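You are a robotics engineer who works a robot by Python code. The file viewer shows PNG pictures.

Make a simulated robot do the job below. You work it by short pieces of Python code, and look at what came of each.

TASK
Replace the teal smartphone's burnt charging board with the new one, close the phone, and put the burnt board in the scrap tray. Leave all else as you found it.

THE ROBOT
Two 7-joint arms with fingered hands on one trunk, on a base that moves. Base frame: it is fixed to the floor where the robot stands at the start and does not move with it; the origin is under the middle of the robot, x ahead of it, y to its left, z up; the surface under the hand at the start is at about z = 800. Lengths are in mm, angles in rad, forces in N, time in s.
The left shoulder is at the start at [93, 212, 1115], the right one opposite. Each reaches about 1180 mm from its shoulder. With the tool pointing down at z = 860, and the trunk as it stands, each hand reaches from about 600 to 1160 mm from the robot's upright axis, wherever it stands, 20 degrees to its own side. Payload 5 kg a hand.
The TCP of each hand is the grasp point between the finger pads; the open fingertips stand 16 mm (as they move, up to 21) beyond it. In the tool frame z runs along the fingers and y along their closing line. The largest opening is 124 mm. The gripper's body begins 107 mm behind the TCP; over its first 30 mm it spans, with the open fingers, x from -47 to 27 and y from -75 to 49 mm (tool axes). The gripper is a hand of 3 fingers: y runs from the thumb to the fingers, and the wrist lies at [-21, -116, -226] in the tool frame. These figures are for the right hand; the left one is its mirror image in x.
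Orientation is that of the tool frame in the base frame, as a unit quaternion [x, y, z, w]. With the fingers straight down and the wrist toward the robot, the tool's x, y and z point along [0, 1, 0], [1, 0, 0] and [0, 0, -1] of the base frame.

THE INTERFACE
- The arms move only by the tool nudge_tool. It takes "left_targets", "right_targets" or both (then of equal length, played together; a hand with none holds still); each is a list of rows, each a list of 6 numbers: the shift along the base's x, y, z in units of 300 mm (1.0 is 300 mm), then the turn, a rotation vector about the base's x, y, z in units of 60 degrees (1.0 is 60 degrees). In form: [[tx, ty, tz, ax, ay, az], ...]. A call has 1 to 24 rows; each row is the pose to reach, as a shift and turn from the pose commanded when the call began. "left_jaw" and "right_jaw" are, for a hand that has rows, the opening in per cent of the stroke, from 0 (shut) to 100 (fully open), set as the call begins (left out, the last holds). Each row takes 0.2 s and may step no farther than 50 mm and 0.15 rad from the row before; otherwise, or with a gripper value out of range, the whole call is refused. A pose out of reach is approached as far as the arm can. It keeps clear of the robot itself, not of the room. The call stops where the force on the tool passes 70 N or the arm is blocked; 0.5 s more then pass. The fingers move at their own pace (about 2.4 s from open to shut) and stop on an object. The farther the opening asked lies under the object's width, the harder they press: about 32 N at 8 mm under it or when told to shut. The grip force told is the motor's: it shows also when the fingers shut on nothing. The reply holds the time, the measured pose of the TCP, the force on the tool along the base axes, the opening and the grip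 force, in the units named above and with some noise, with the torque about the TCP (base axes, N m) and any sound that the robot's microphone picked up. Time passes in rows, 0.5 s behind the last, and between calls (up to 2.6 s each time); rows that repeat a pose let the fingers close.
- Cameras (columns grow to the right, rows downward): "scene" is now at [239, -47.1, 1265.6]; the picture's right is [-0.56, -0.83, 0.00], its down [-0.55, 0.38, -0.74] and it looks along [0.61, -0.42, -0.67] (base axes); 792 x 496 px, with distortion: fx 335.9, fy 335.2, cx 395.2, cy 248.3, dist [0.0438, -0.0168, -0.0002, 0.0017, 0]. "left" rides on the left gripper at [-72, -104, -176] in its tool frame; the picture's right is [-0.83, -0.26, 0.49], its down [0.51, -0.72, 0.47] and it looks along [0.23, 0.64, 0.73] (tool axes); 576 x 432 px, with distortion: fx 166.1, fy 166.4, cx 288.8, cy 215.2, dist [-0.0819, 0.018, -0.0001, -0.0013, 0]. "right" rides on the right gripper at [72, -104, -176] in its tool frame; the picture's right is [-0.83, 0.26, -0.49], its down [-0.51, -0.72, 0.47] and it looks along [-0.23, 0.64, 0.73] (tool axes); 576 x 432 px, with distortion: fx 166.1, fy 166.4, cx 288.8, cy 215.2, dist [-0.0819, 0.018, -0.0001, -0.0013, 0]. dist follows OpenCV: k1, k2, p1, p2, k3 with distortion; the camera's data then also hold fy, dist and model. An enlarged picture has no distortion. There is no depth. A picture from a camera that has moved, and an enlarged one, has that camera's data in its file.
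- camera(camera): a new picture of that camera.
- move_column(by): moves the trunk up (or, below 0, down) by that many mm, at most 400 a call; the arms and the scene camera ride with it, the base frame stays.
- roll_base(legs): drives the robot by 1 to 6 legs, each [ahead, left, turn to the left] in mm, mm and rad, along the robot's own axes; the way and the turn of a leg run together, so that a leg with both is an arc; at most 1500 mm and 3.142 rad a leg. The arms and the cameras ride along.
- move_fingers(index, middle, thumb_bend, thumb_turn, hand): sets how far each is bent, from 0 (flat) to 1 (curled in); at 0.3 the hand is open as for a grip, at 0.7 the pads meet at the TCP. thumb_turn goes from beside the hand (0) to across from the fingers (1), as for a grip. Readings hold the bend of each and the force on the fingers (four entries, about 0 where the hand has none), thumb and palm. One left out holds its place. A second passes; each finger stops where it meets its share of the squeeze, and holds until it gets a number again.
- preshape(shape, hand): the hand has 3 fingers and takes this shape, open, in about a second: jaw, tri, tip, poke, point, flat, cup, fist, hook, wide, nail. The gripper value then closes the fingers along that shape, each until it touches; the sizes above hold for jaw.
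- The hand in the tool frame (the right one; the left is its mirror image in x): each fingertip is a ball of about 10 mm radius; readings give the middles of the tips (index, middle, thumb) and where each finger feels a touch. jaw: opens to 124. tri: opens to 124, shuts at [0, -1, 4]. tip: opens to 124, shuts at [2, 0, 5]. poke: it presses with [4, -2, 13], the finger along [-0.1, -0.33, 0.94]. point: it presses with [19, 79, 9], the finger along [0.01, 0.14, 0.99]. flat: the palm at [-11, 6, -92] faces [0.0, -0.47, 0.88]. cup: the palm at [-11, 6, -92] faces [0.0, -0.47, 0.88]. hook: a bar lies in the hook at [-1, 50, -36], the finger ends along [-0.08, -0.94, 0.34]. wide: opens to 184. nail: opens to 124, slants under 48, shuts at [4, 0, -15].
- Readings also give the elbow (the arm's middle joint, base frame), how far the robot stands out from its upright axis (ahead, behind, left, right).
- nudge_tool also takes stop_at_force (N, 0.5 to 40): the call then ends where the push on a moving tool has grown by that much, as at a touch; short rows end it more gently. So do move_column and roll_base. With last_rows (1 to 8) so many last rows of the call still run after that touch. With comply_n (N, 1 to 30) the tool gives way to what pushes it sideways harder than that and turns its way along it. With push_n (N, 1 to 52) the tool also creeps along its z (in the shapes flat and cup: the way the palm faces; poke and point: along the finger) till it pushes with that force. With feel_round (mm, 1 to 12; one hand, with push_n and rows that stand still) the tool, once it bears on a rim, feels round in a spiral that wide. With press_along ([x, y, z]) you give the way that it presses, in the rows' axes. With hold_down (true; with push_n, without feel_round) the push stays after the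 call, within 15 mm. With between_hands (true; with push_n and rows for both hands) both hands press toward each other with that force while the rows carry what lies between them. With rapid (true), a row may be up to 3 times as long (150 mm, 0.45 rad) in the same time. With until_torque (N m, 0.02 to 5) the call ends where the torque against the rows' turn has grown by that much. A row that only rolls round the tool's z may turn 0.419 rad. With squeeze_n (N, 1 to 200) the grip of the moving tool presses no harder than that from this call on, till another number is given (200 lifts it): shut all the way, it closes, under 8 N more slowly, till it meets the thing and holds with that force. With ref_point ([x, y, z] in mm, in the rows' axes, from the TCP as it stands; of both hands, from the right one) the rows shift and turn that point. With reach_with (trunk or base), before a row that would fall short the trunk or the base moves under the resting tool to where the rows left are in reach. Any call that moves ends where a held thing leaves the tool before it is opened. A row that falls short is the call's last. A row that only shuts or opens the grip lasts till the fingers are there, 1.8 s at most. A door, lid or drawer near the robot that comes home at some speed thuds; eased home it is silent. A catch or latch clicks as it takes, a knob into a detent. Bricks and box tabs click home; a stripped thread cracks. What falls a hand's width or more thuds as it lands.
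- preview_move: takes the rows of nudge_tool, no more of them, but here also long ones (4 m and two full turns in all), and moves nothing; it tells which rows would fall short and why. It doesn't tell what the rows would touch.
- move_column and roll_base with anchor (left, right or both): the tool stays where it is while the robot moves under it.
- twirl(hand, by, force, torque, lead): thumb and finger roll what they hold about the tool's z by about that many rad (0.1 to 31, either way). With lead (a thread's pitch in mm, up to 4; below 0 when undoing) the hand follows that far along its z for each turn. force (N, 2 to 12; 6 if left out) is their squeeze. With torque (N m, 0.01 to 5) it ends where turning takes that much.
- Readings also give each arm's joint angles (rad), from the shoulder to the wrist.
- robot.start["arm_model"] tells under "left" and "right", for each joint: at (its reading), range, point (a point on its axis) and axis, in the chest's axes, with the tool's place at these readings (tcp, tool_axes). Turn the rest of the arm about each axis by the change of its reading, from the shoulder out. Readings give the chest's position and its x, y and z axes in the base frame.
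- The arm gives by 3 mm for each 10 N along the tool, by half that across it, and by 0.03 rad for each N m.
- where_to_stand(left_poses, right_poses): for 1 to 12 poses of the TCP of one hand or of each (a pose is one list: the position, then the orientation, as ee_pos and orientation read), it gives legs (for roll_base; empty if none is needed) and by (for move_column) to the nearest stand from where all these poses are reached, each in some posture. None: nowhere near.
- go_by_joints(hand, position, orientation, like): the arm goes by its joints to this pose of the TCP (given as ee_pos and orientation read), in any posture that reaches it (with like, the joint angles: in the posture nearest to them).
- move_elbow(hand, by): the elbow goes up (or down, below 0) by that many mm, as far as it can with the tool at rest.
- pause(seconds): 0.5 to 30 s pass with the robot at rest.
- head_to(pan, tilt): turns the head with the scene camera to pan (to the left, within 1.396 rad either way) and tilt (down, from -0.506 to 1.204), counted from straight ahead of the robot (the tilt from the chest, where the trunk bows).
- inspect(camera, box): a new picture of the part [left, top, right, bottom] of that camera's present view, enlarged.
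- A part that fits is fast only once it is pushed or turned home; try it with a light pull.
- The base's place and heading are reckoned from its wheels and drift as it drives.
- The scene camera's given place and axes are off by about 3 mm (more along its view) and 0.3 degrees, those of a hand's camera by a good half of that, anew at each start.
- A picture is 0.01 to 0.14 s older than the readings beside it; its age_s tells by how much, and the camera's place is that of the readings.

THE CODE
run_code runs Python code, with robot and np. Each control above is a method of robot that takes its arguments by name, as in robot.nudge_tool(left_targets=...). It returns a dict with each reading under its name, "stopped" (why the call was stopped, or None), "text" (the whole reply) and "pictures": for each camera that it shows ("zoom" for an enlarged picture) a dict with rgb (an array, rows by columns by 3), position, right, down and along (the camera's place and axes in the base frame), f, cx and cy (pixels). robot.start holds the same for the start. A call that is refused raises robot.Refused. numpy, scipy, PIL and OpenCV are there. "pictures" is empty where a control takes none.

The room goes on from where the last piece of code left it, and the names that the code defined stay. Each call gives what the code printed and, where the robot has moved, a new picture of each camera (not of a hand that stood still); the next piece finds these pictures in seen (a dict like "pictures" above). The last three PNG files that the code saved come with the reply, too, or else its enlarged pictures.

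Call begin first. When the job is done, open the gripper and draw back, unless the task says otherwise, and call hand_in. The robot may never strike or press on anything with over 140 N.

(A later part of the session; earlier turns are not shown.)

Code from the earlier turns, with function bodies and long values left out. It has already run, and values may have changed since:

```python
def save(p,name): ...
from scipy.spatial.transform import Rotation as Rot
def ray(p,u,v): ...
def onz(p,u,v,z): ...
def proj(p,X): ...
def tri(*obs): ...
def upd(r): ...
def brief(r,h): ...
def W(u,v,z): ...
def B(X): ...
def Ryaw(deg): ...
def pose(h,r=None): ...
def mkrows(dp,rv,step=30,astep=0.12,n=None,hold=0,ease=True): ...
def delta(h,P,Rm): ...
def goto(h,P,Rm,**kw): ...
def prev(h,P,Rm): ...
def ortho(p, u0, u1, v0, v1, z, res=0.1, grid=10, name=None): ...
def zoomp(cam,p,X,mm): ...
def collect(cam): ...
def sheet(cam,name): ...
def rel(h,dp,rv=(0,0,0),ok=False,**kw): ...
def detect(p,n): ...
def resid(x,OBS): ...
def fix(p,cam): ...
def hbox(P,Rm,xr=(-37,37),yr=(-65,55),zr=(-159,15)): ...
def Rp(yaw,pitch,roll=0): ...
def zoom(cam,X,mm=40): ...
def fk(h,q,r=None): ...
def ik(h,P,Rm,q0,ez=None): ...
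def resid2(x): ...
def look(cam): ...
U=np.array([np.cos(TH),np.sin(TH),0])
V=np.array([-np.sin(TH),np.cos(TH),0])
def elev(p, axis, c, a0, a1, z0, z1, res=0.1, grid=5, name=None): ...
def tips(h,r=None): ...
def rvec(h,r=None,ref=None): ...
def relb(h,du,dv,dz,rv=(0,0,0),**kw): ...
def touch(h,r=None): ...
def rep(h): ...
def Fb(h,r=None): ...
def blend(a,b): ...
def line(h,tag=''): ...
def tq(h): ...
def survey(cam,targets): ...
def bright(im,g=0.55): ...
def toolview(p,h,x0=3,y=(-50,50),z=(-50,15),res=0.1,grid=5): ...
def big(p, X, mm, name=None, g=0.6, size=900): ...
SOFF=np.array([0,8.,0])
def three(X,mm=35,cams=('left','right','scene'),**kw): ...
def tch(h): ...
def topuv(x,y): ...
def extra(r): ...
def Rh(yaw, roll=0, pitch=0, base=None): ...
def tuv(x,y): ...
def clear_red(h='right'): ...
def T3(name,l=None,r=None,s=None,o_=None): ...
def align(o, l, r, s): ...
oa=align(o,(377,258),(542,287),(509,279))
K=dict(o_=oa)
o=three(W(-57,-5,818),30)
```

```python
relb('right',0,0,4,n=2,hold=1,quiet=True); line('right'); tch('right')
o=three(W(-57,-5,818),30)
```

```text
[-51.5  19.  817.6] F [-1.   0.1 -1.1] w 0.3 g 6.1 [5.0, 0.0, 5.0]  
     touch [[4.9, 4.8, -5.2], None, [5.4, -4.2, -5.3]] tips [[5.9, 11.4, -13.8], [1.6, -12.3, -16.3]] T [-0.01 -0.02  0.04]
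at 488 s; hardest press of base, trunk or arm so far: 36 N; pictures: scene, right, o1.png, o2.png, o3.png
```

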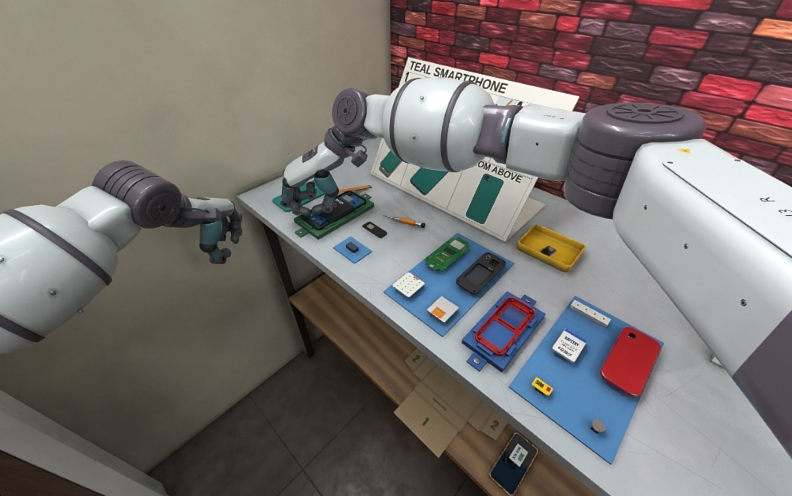

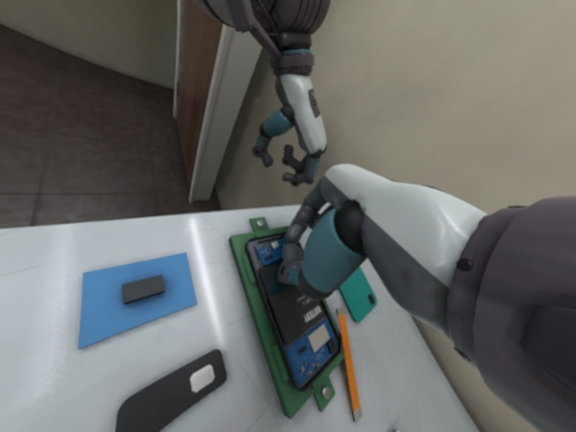

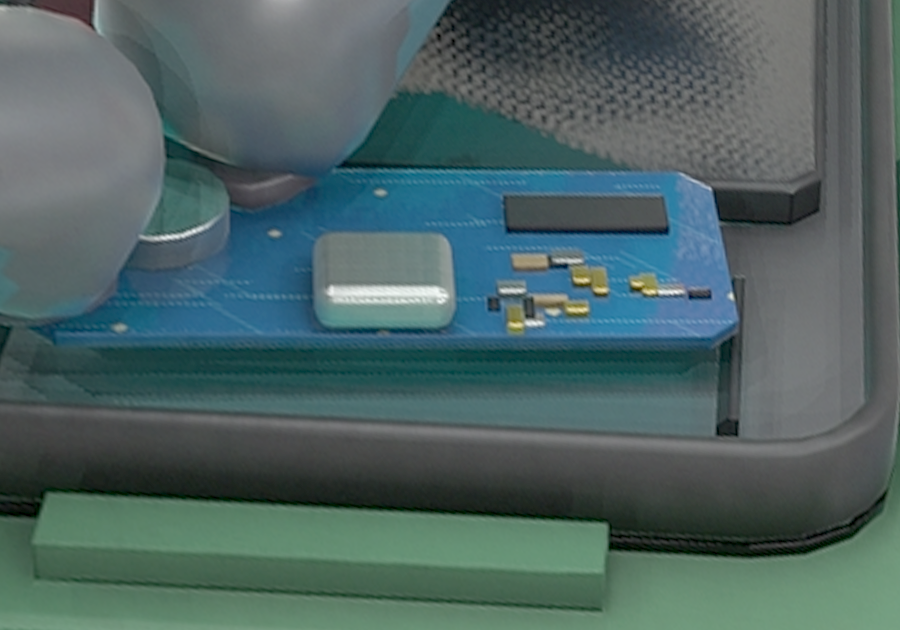

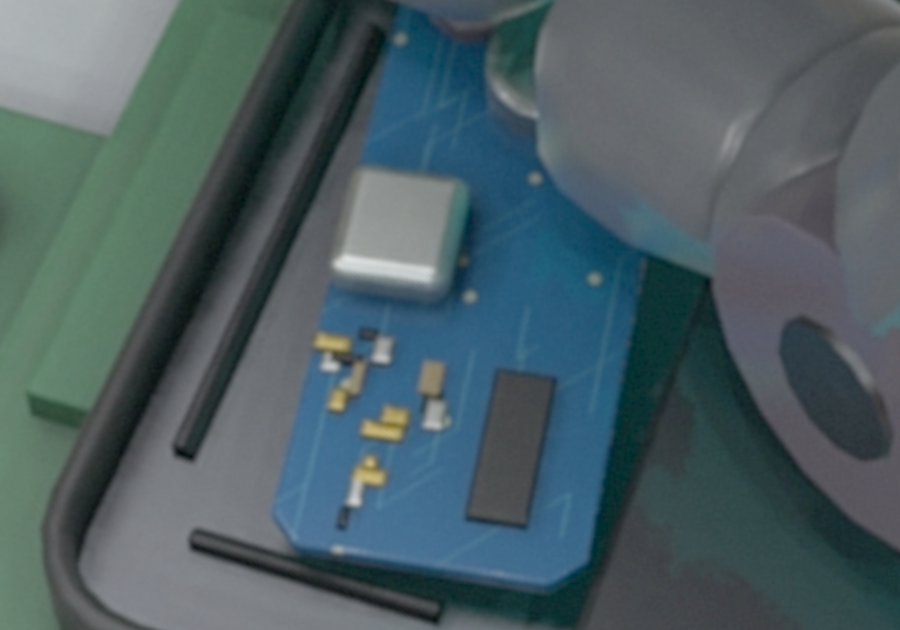

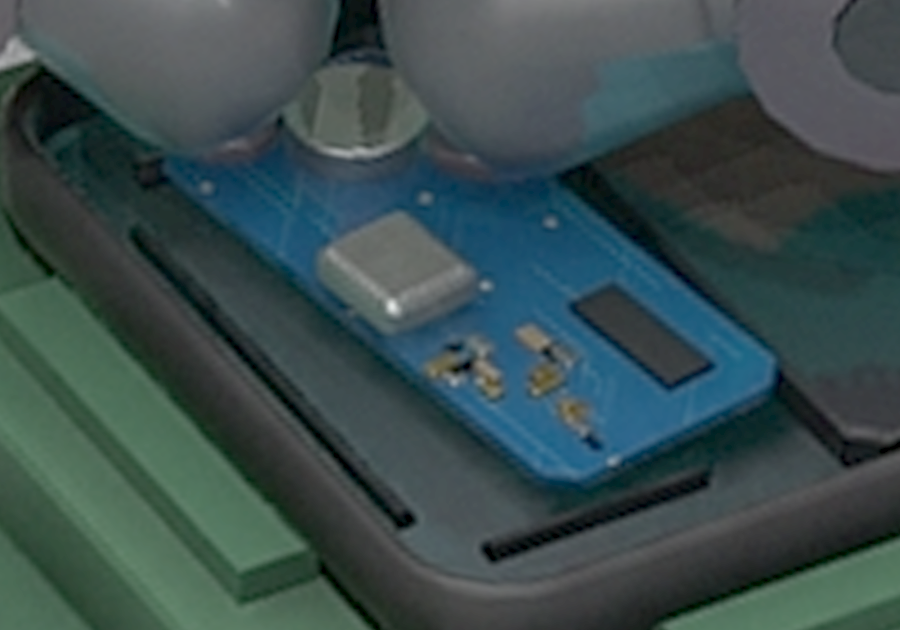

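```python
def fitboard(o,pts,ribs):
    oa=align(o,*pts['vC']); K=dict(o_=oa)
    import io,contextlib
    P={}
    with contextlib.redirect_stdout(io.StringIO()):
        for k,v in pts.items(): P[k]=T3(k,*v,**K)
        Rb={k:T3(k,*v,**K) for k,v in ribs.items()}
    keys=[k for k in P if k in BM]
    A=np.array([BM[k] for k in keys]); Bq=np.array([P[k] for k in keys])
    Rr,_=Rot.align_vectors(Bq-Bq.mean(0),A-A.mean(0)); t=Bq.mean(0)-Rr.apply(A.mean(0))
    res=np.linalg.norm(Rr.apply(A)+t-Bq,axis=1)
    rc=(Rb['rf']+Rb['rb'])/2
    # seat: board origin (centre of its right edge, top face) relative to the rib top centre
    seat=rc+np.array([0.05,1.0,-0.6])
    rv=np.rad2deg(Rr.as_rotvec())
    print('rot',rv.round(2),'res',res.round(2)); print('right edge - seat',(t-seat).round(2))
    coin=Rr.apply([2.1,38.5,0])+t; print('coin - seat',(coin-(seat+[2.1,38.5,0])).round(2))
    return rv,t-seat,coin-(seat+[2.1,38.5,0])
# board model from the near-seated measurement (origin: centre of right edge)
M0={'vA':[-68.09,17.13,817.92],'vB':[-56.9,7.09,818.26],'vC':[-51.71,-0.18,818.34],'vD':[-64.42,-22.88,818.23],'sfl':[-56.75,-8.55,818.84],'sbl':[-52.97,-8.53,818.93],'sbr':[-53.05,-19.49,819.06],'sfr':[-56.81,-19.47,818.97]}
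org=np.array([-59.0,-23.05,0])
BM={k:np.r_[(np.array(v)-org)[:2],0.7 if k[0]=='s' else 0] for k,v in M0.items()}
pts={'vA':((119,328),(401,39),(207,188)),'vB':((275,233),(535,179),(426,198)),'vC':((380,192),(595,279),(551,222)),'vD':((731,297),(337,550),(614,462)),
 'sfl':((506,226),(498,369),(571,301)),'sbl':((505,196),(557,378),(614,283)),'sbr':((666,196),(527,527),(713,363)),'sfr':((669,228),(468,519),(670,382))}
ribs={'rf':((730,424),(194,537),(486,545)),'rb':((738,279),(438,607),(705,469))}
fb=fitboard(o,pts,ribs); print(rvec('right',ref=Rh(45)))
```

```text
rot [ 2.15 -0.56  8.33] res [0.03 0.1  0.05 0.06 0.1  0.09 0.09 0.09]
right edge - seat [ 6.86 -0.09  3.65]
coin - seat [ 1.26 -0.22  5.08]
[3.   1.56 2.13]
at 488 s; hardest press of base, trunk or arm so far: 36 N; pictures: none, as the robot has not moved
```

```python
relb('right',-0.7,-0.3,0,rv=(0,-1.5,-8.5),n=3,hold=0,quiet=True)
relb('right',0,0,-1.5,n=1,hold=1,quiet=True); line('right'); tch('right')
o=three(W(-57,-5,818),30)
```

```text
[-52.1  18.4 815.8] F [-0.2  0.5  1.3] w 1.3 g 5.9 [5.4, 0.0, 4.8]  
     touch [[7.2, 4.9, -4.9], None, [6.0, -6.5, -5.7]] tips [[5.9, 11.4, -13.8], [2.7, -12.4, -15.8]] T [ 0.    0.02 -0.01]
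at 489 s; hardest press of base, trunk or arm so far: 36 N; pictures: scene, right, o1.png, o2.png, o3.png
```

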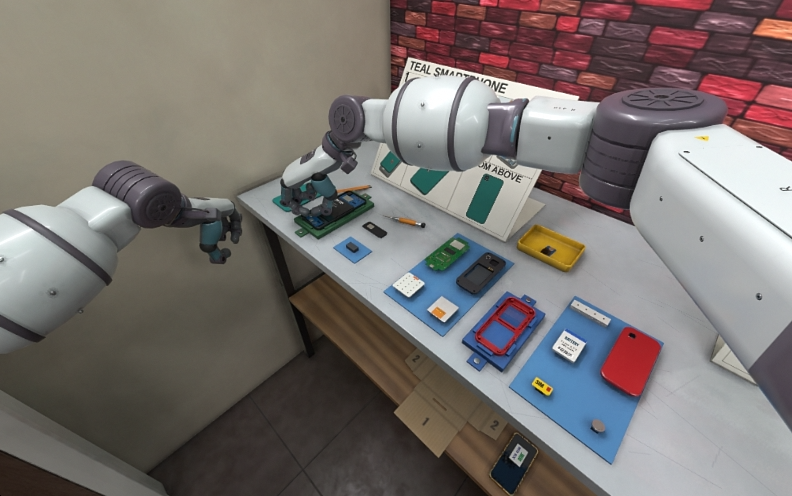

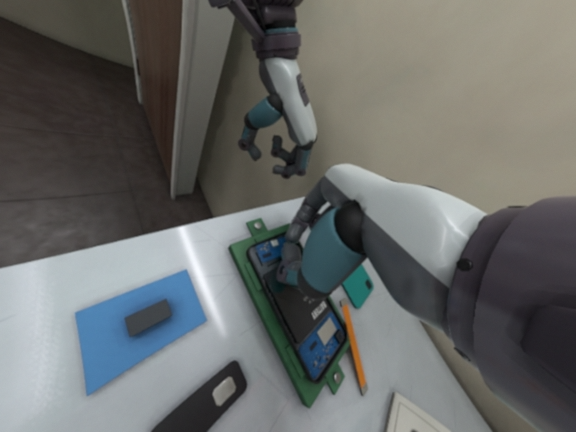

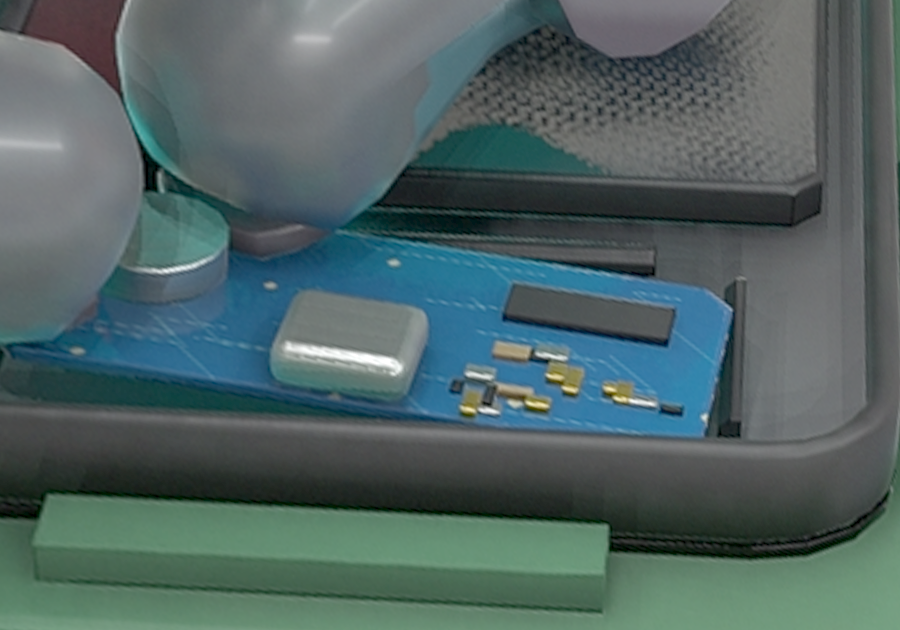

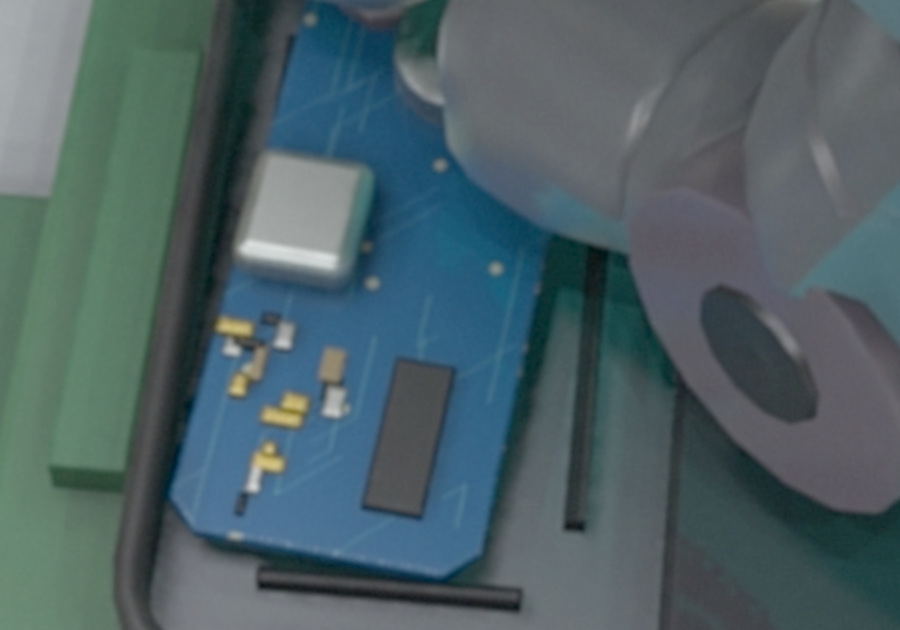

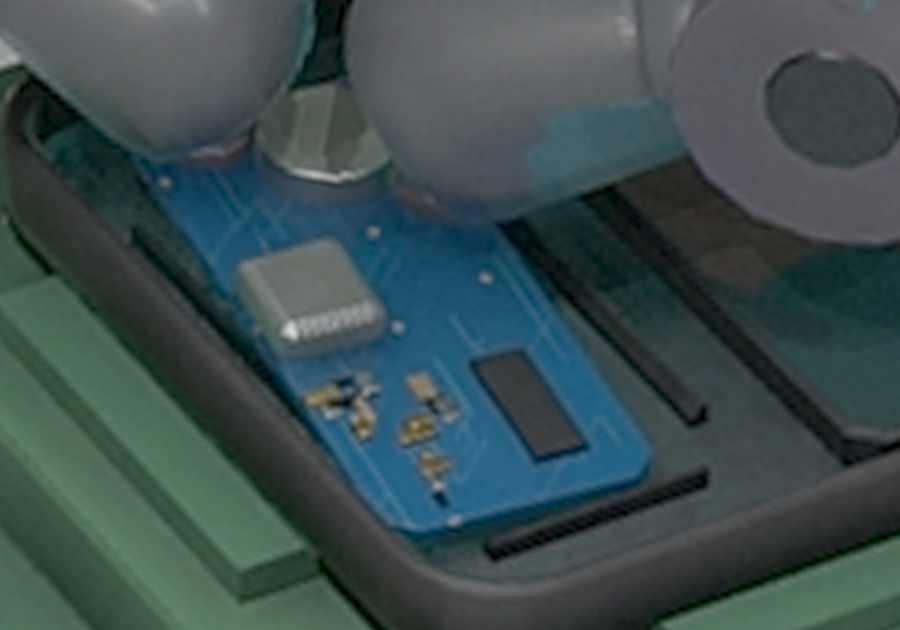

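```python
pts={'vA':((77,351),(310,19),(164,182)),'vB':((270,286),(440,166),(373,232)),'vC':((394,263),(496,269),(486,277)),'vD':((705,418),(235,536),(455,522)),
 'sfl':((503,313),(398,358),(471,359)),'sbl':((515,283),(455,368),(521,349)),'sbr':((676,307),(421,517),(586,446)),'sfr':((668,338),(363,507),(536,457))}
ribs={'rf':((731,425),(260,575),(486,545)),'rb':((739,280),(520,597),(705,469))}
fb=fitboard(o,pts,ribs); print(rvec('right',ref=Rh(45)))
relb('right',0,0,1.8,n=1,hold=1,quiet=True); line('right'); tch('right')
relb('right',0.3,0,0,rv=(0,0,-fb[0][2]-0.5),n=4,hold=2,quiet=True); line('right'); tch('right')
o=three(W(-57,-5,818),30)
```

```text
rot [ 3.61  1.67 -5.21] res [0.02 0.02 0.06 0.07 0.1  0.07 0.07 0.02]
right edge - seat [-4.67  0.04  1.82]
coin - seat [-1.15 -0.38  4.13]
[ 3.15 -0.46 -6.3 ]
 [-52.   19.3 817.7] F [ 0.3  0.1 -1.6] w 1.6 g 5.7 [5.1, 0.0, 5.0]  
     touch [[5.6, 3.4, -5.0], None, [6.6, -6.1, -5.7]] tips [[5.9, 11.4, -13.8], [2.7, -12.4, -15.8]] T [0.03 0.03 0.01]
 [-52.   19.1 817.4] F [0.2 0.1 0.3] w 1.6 g 6.4 [5.1, 0.1, 5.0]  
     touch [[5.4, 4.2, -4.6], None, [6.2, -6.1, -5.9]] tips [[5.9, 11.4, -13.8], [2.7, -12.4, -15.8]] T [-0.    0.01  0.04]
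at 491 s; hardest press of base, trunk or arm so far: 36 N; pictures: scene, right, o1.png, o2.png, o3.png
```

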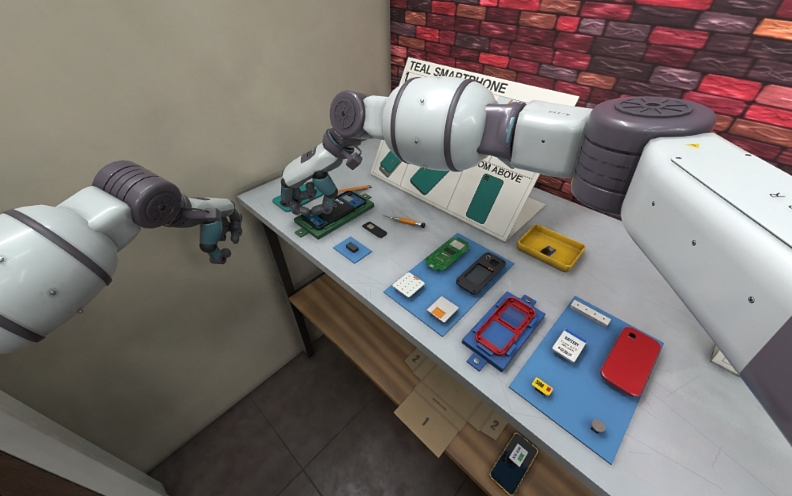

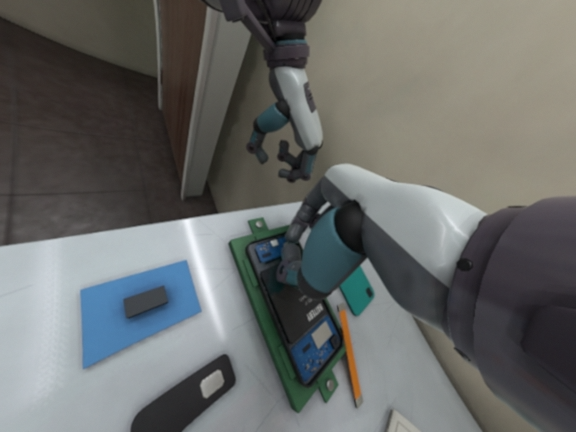

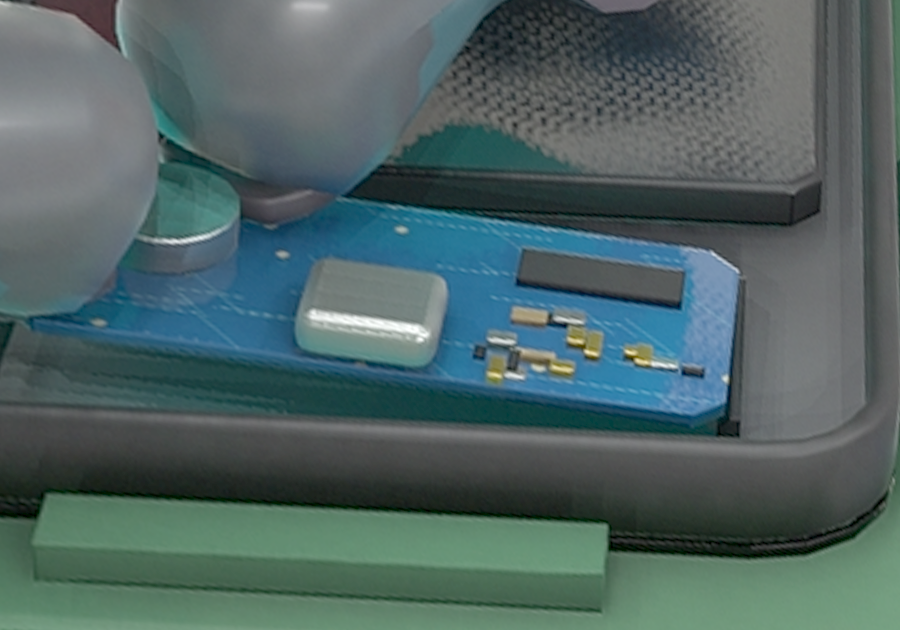

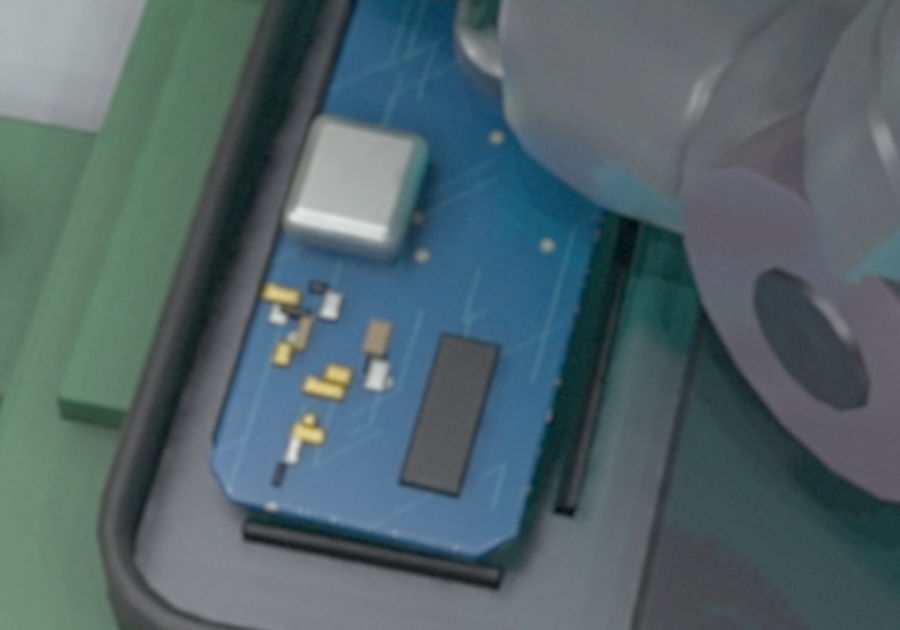

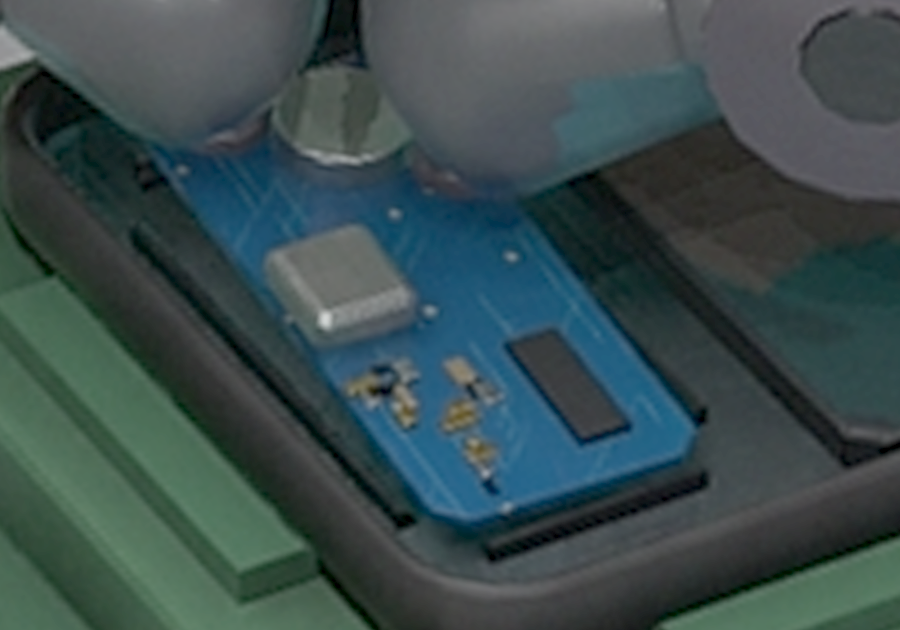

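```python
pts={'vA':((100,323),None,(182,171)),'vB':((282,255),(496,138),(395,214)),'vC':((401,230),(547,245),(511,257)),'vD':((726,379),(271,507),(507,509)),
 'sfl':((516,278),(442,334),(505,341)),'sbl':((523,249),(501,346),(554,327)),'sbr':((685,271),(459,495),(631,426)),'sfr':((682,302),(401,483),(582,440))}
ribs={'rf':((731,425),(247,528),(486,545)),'rb':((739,280),(498,573),(705,469))}
fb=fitboard(o,pts,ribs); print(rvec('right',ref=Rh(45)))
```

```text
rot [ 4.79  0.92 -1.71] res [0.2  0.14 0.14 0.13 0.08 0.06 0.07 0.07]
right edge - seat [-1.29 -0.78  2.52]
coin - seat [-0.12 -0.99  5.69]
[ 2.94  0.01 -1.8 ]
at 491 s; hardest press of base, trunk or arm so far: 36 N; pictures: none, as the robot has not moved
```

```python
relb('right',0.2,0.75,0,rv=(-2.5,0,1.4),n=3,hold=0,quiet=True)
relb('right',0,0,-2.3,n=2,hold=1,quiet=True); line('right'); tch('right')
o=three(W(-57,-5,818),30)
```

```text
[-52.6  19.5 815.1] F [1.  0.5 0.5] w 1.6 g 5.6 [5.7, 0.1, 5.7]  
     touch [[6.0, 4.8, -6.1], None, [6.6, -4.3, -5.7]] tips [[5.9, 11.4, -13.8], [2.7, -12.4, -15.8]] T [ 0.01 -0.03  0.02]
at 493 s; hardest press of base, trunk or arm so far: 36 N; pictures: scene, o1.png, o2.png, o3.png
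```

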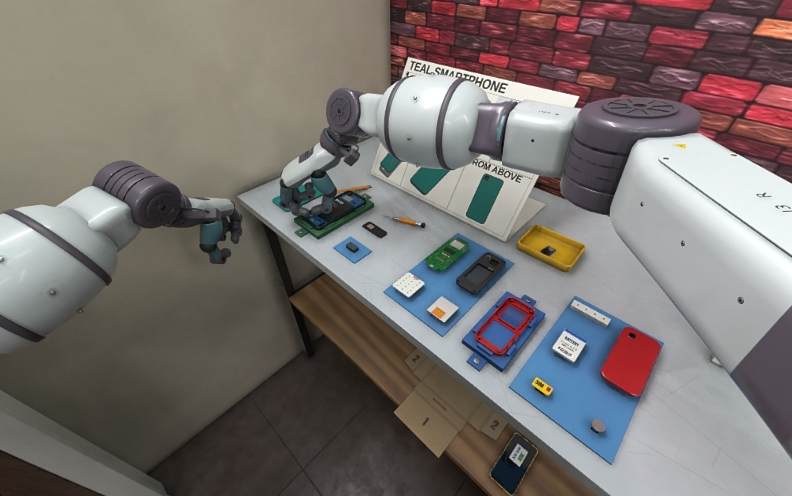

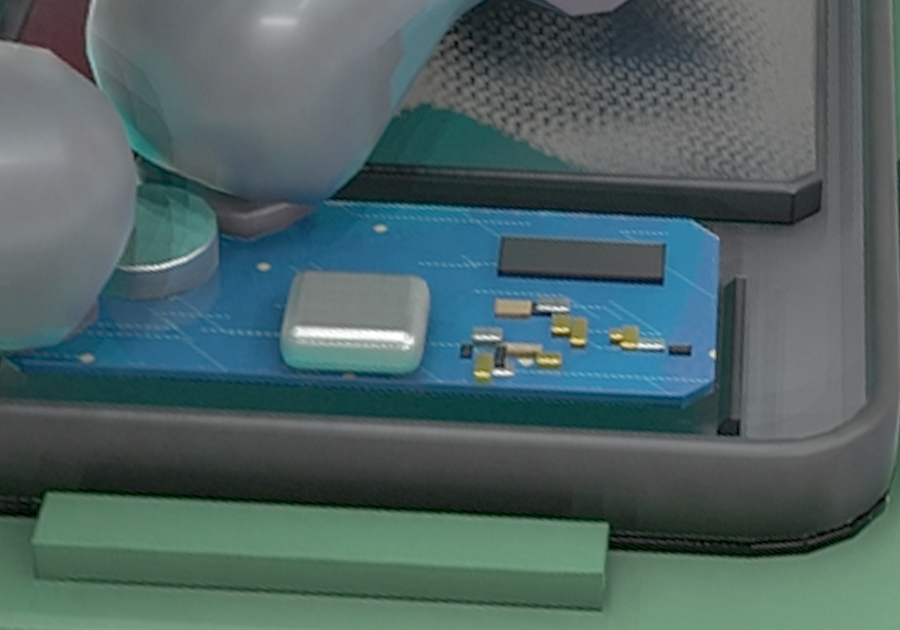

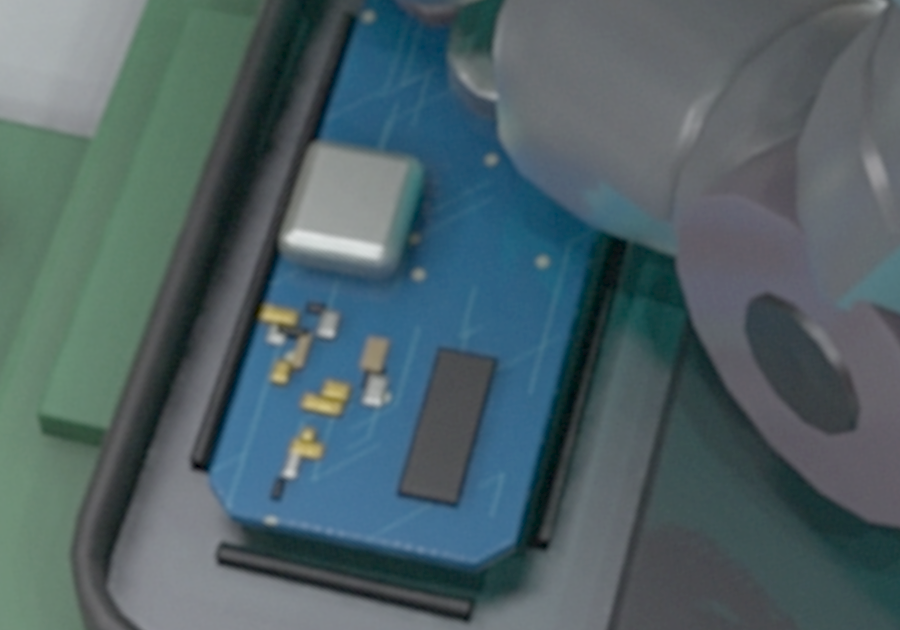

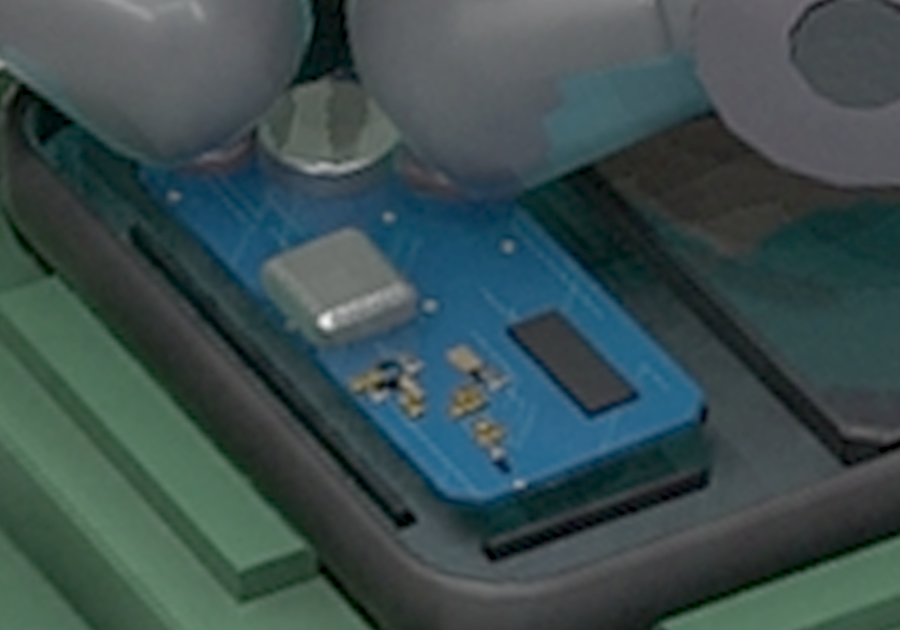

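```python
pts={'vA':((87,358),(368,17),(174,196)),'vB':((264,267),(491,160),(388,217)),'vC':((380,229),(543,262),(507,246)),'vD':((713,354),(271,520),(519,484)),
 'sfl':((498,269),(439,349),(508,327)),'sbl':((501,237),(497,359),(556,310)),'sbr':((666,244),(457,505),(638,395)),'sfr':((664,277),(399,494),(589,411))}
ribs={'rf':((731,425),(221,552),(486,545)),'rb':((739,280),(468,606),(705,469))}
fb=fitboard(o,pts,ribs); print(rvec('right',ref=Rh(45)))
```

```text
rot [ 0.26 -1.53  0.95] res [0.07 0.07 0.08 0.1  0.04 0.12 0.02 0.04]
right edge - seat [0.26 0.26 3.67]
coin - seat [-0.39  0.29  3.89]
[ 0.73  0.   -0.29]
at 493 s; hardest press of base, trunk or arm so far: 36 N; pictures: none, as the robot has not moved
```

```python
relb('right',0.4,-0.3,-2.2,rv=(0,0,-0.9),n=3,hold=1,quiet=True); line('right'); tch('right')
o=three(W(-57,-5,818),30)
```

```text
[-51.9  19.1 812.9] F [0.1 0.  0.1] w 1.6 g 6.5 [5.6, 0.0, 5.7]  
     touch [[6.5, 5.1, -6.3], None, [6.2, -5.3, -5.4]] tips [[5.9, 11.4, -13.8], [2.7, -12.4, -15.8]] T [-0.04 -0.    0.  ]
at 494 s; hardest press of base, trunk or arm so far: 36 N; pictures: scene, o1.png, o2.png, o3.png
```

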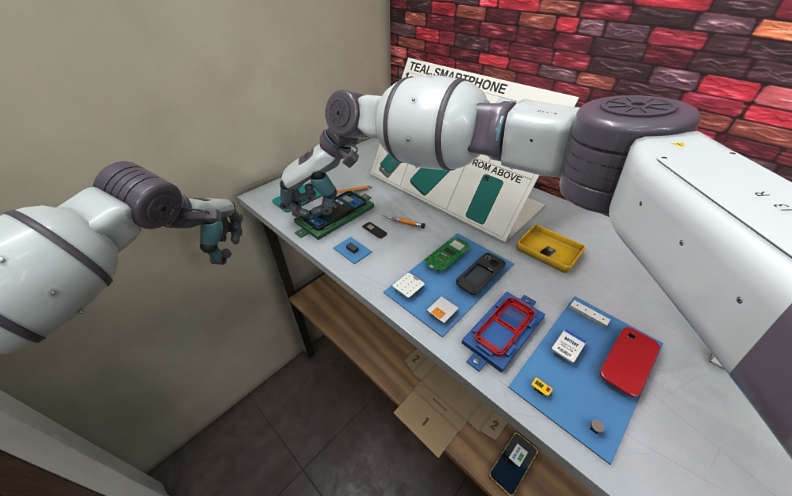

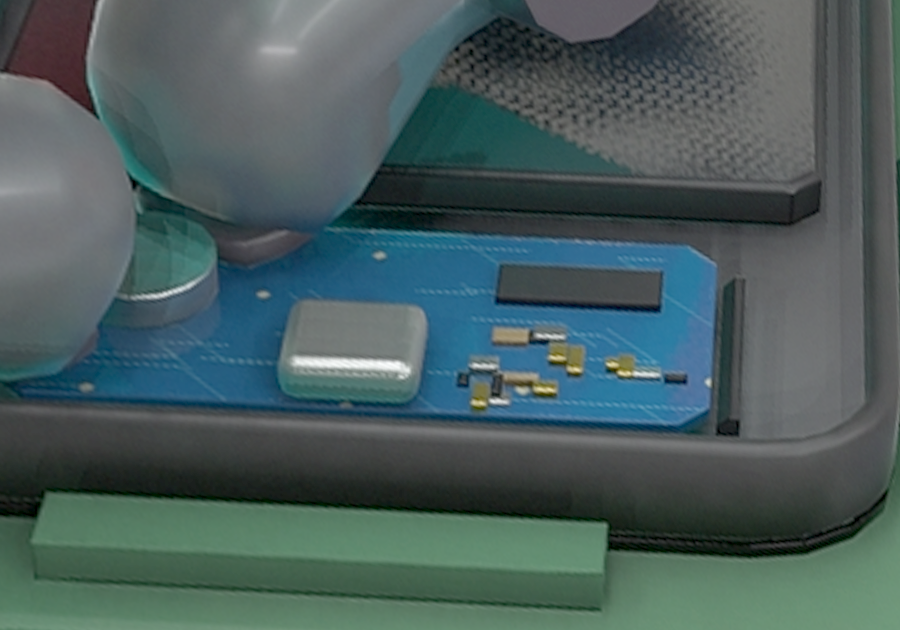

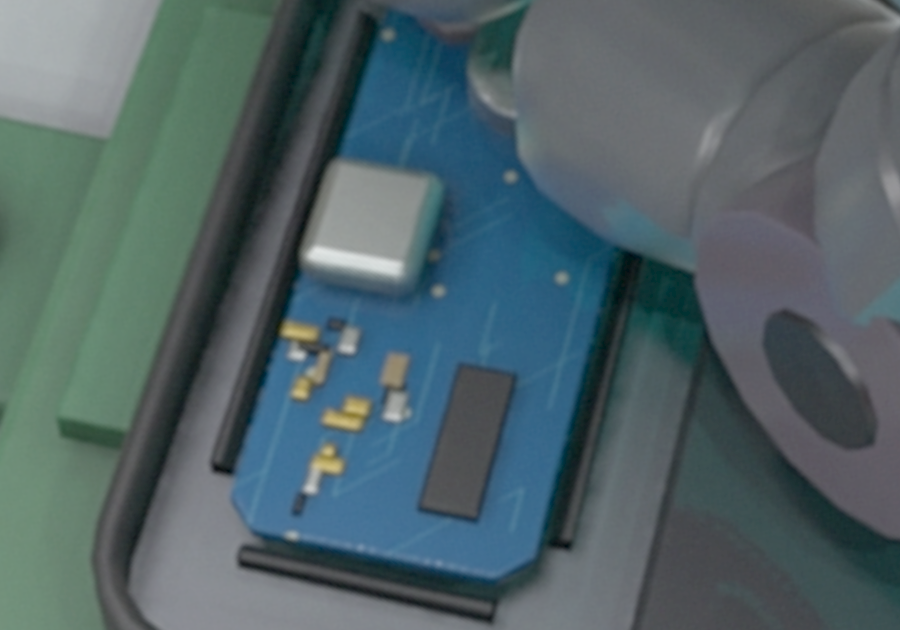

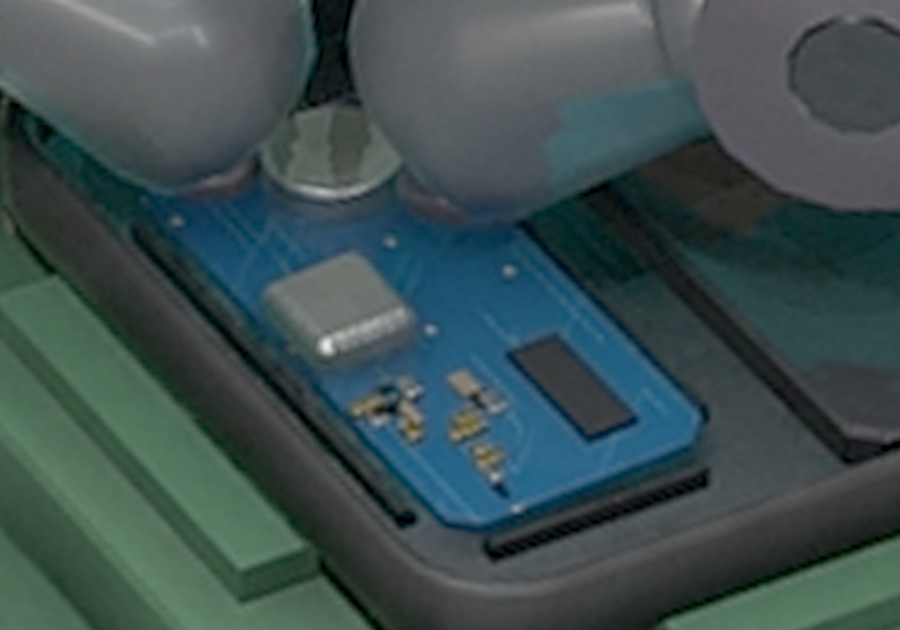

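```python
pts={'vA':((87,387),(388,35),(177,221)),'vB':((264,295),(511,177),(390,242)),'vC':((380,256),(562,278),(509,271)),'vD':((709,383),(292,535),(517,510)),
 'sfl':((497,297),(459,365),(508,353)),'sbl':((500,264),(516,374),(556,335)),'sbr':((663,271),(477,520),(637,420)),'sfr':((661,304),(419,509),(589,437))}
ribs={'rf':((731,425),(241,555),(486,545)),'rb':((739,280),(492,607),(705,469))}
fb=fitboard(o,pts,ribs); print(rvec('right',ref=Rh(45)))
```

```text
rot [-0.09 -1.98  0.42] res [0.06 0.05 0.07 0.03 0.07 0.07 0.04 0.07]
right edge - seat [0.13 0.45 1.55]
coin - seat [-0.15  0.46  1.56]
[ 0.54 -0.43 -0.86]
at 494 s; hardest press of base, trunk or arm so far: 36 N; pictures: none, as the robot has not moved
```

```python
relb('right',0,-0.45,-0.5,n=2,hold=2,quiet=True); line('right'); tch('right')
o=three(W(-57,-5,818),30)
```

```text
[-51.3  19.6 812.7] F [0.1 0.3 0.5] w 1.7 g 6.0 [5.9, 0.0, 5.6]  
     touch [[6.5, 4.9, -5.5], None, [6.5, -5.1, -5.8]] tips [[5.9, 11.4, -13.8], [2.7, -12.4, -15.8]] T [-0.01  0.01 -0.01]
at 495 s; hardest press of base, trunk or arm so far: 36 N; pictures: scene, o1.png, o2.png, o3.png
```

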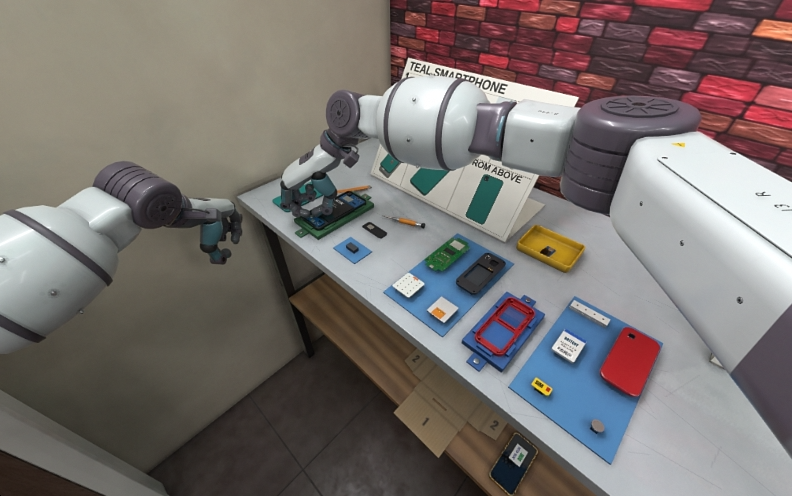

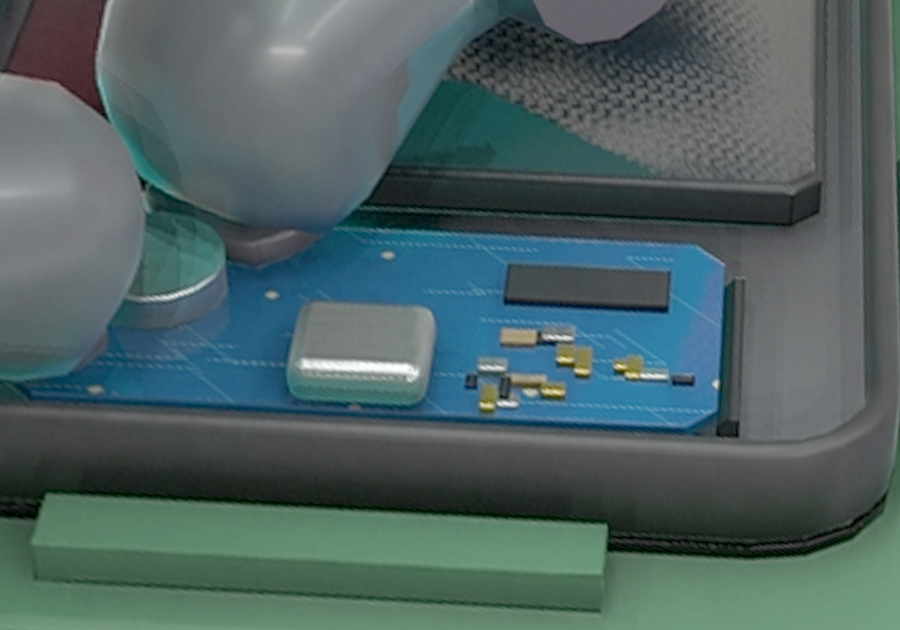

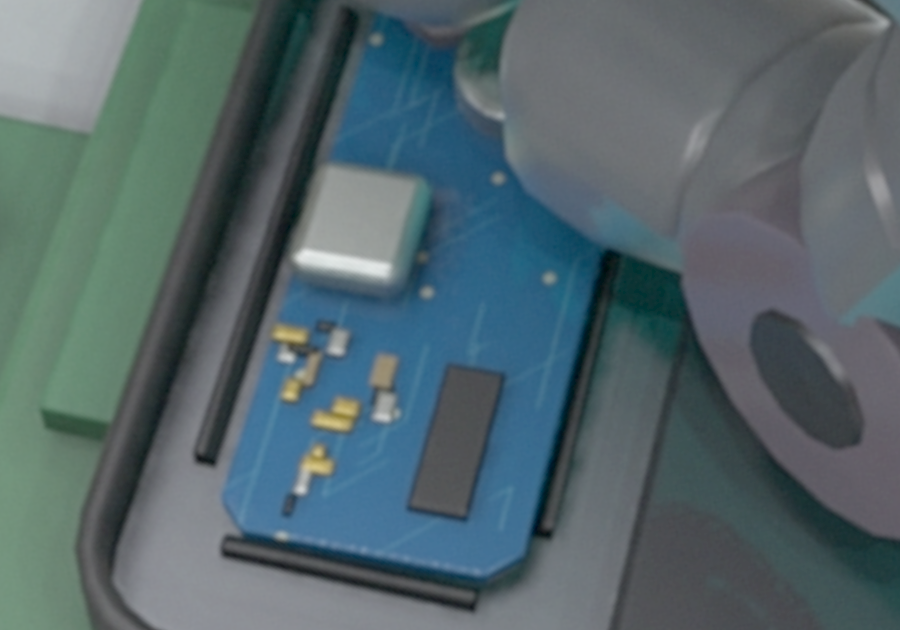

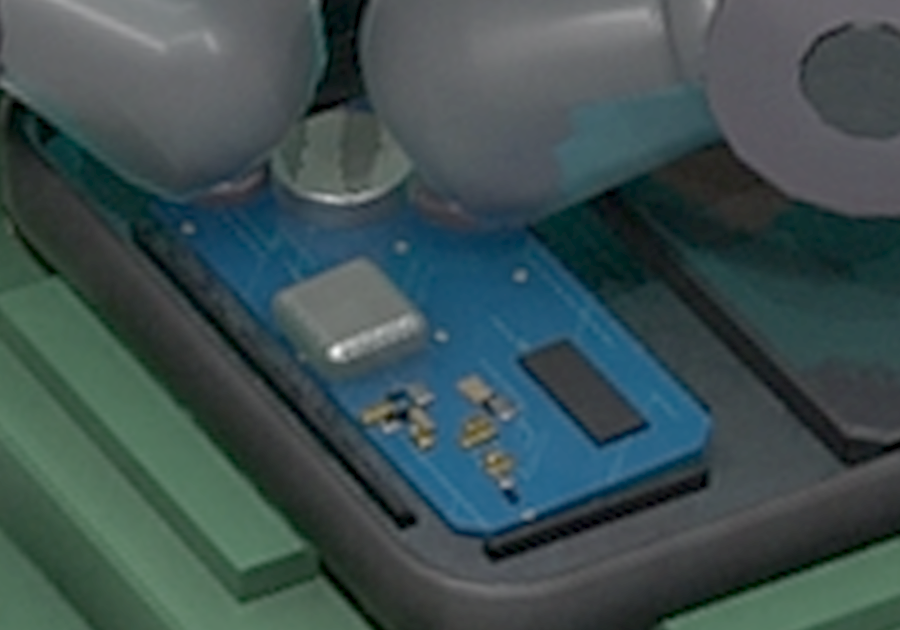

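```python
relb('right',0,0,0,n=1,hold=2,jaw=4.3,quiet=True); line('right'); tch('right')
relb('right',0,0,12,n=4,hold=1,quiet=True); line('right'); tch('right')
o=three(W(-57,0,818),34)
```

```text
[-51.6  19.9 812.9] F [ 0.1 -0.2  0.3] w 4.3 g 0.1 [0.3, 0.0, 0.0]  
     touch [[2.6, 22.4, -7.3], None, None] tips [[6.0, 13.0, -14.4], [3.3, -13.0, -15.0]] T [0.01 0.   0.02]
 [-50.3  19.5 823.8] F [0.6 0.8 0.2] w 4.9 g 0.0 [0.1, 0.0, 0.0]  
     touch None tips [[6.0, 13.0, -14.4], [1.6, -12.3, -15.6]] T [ 0.02  0.02 -0.03]
at 497 s; hardest press of base, trunk or arm so far: 36 N; pictures: scene, right, o1.png, o2.png, o3.png
```

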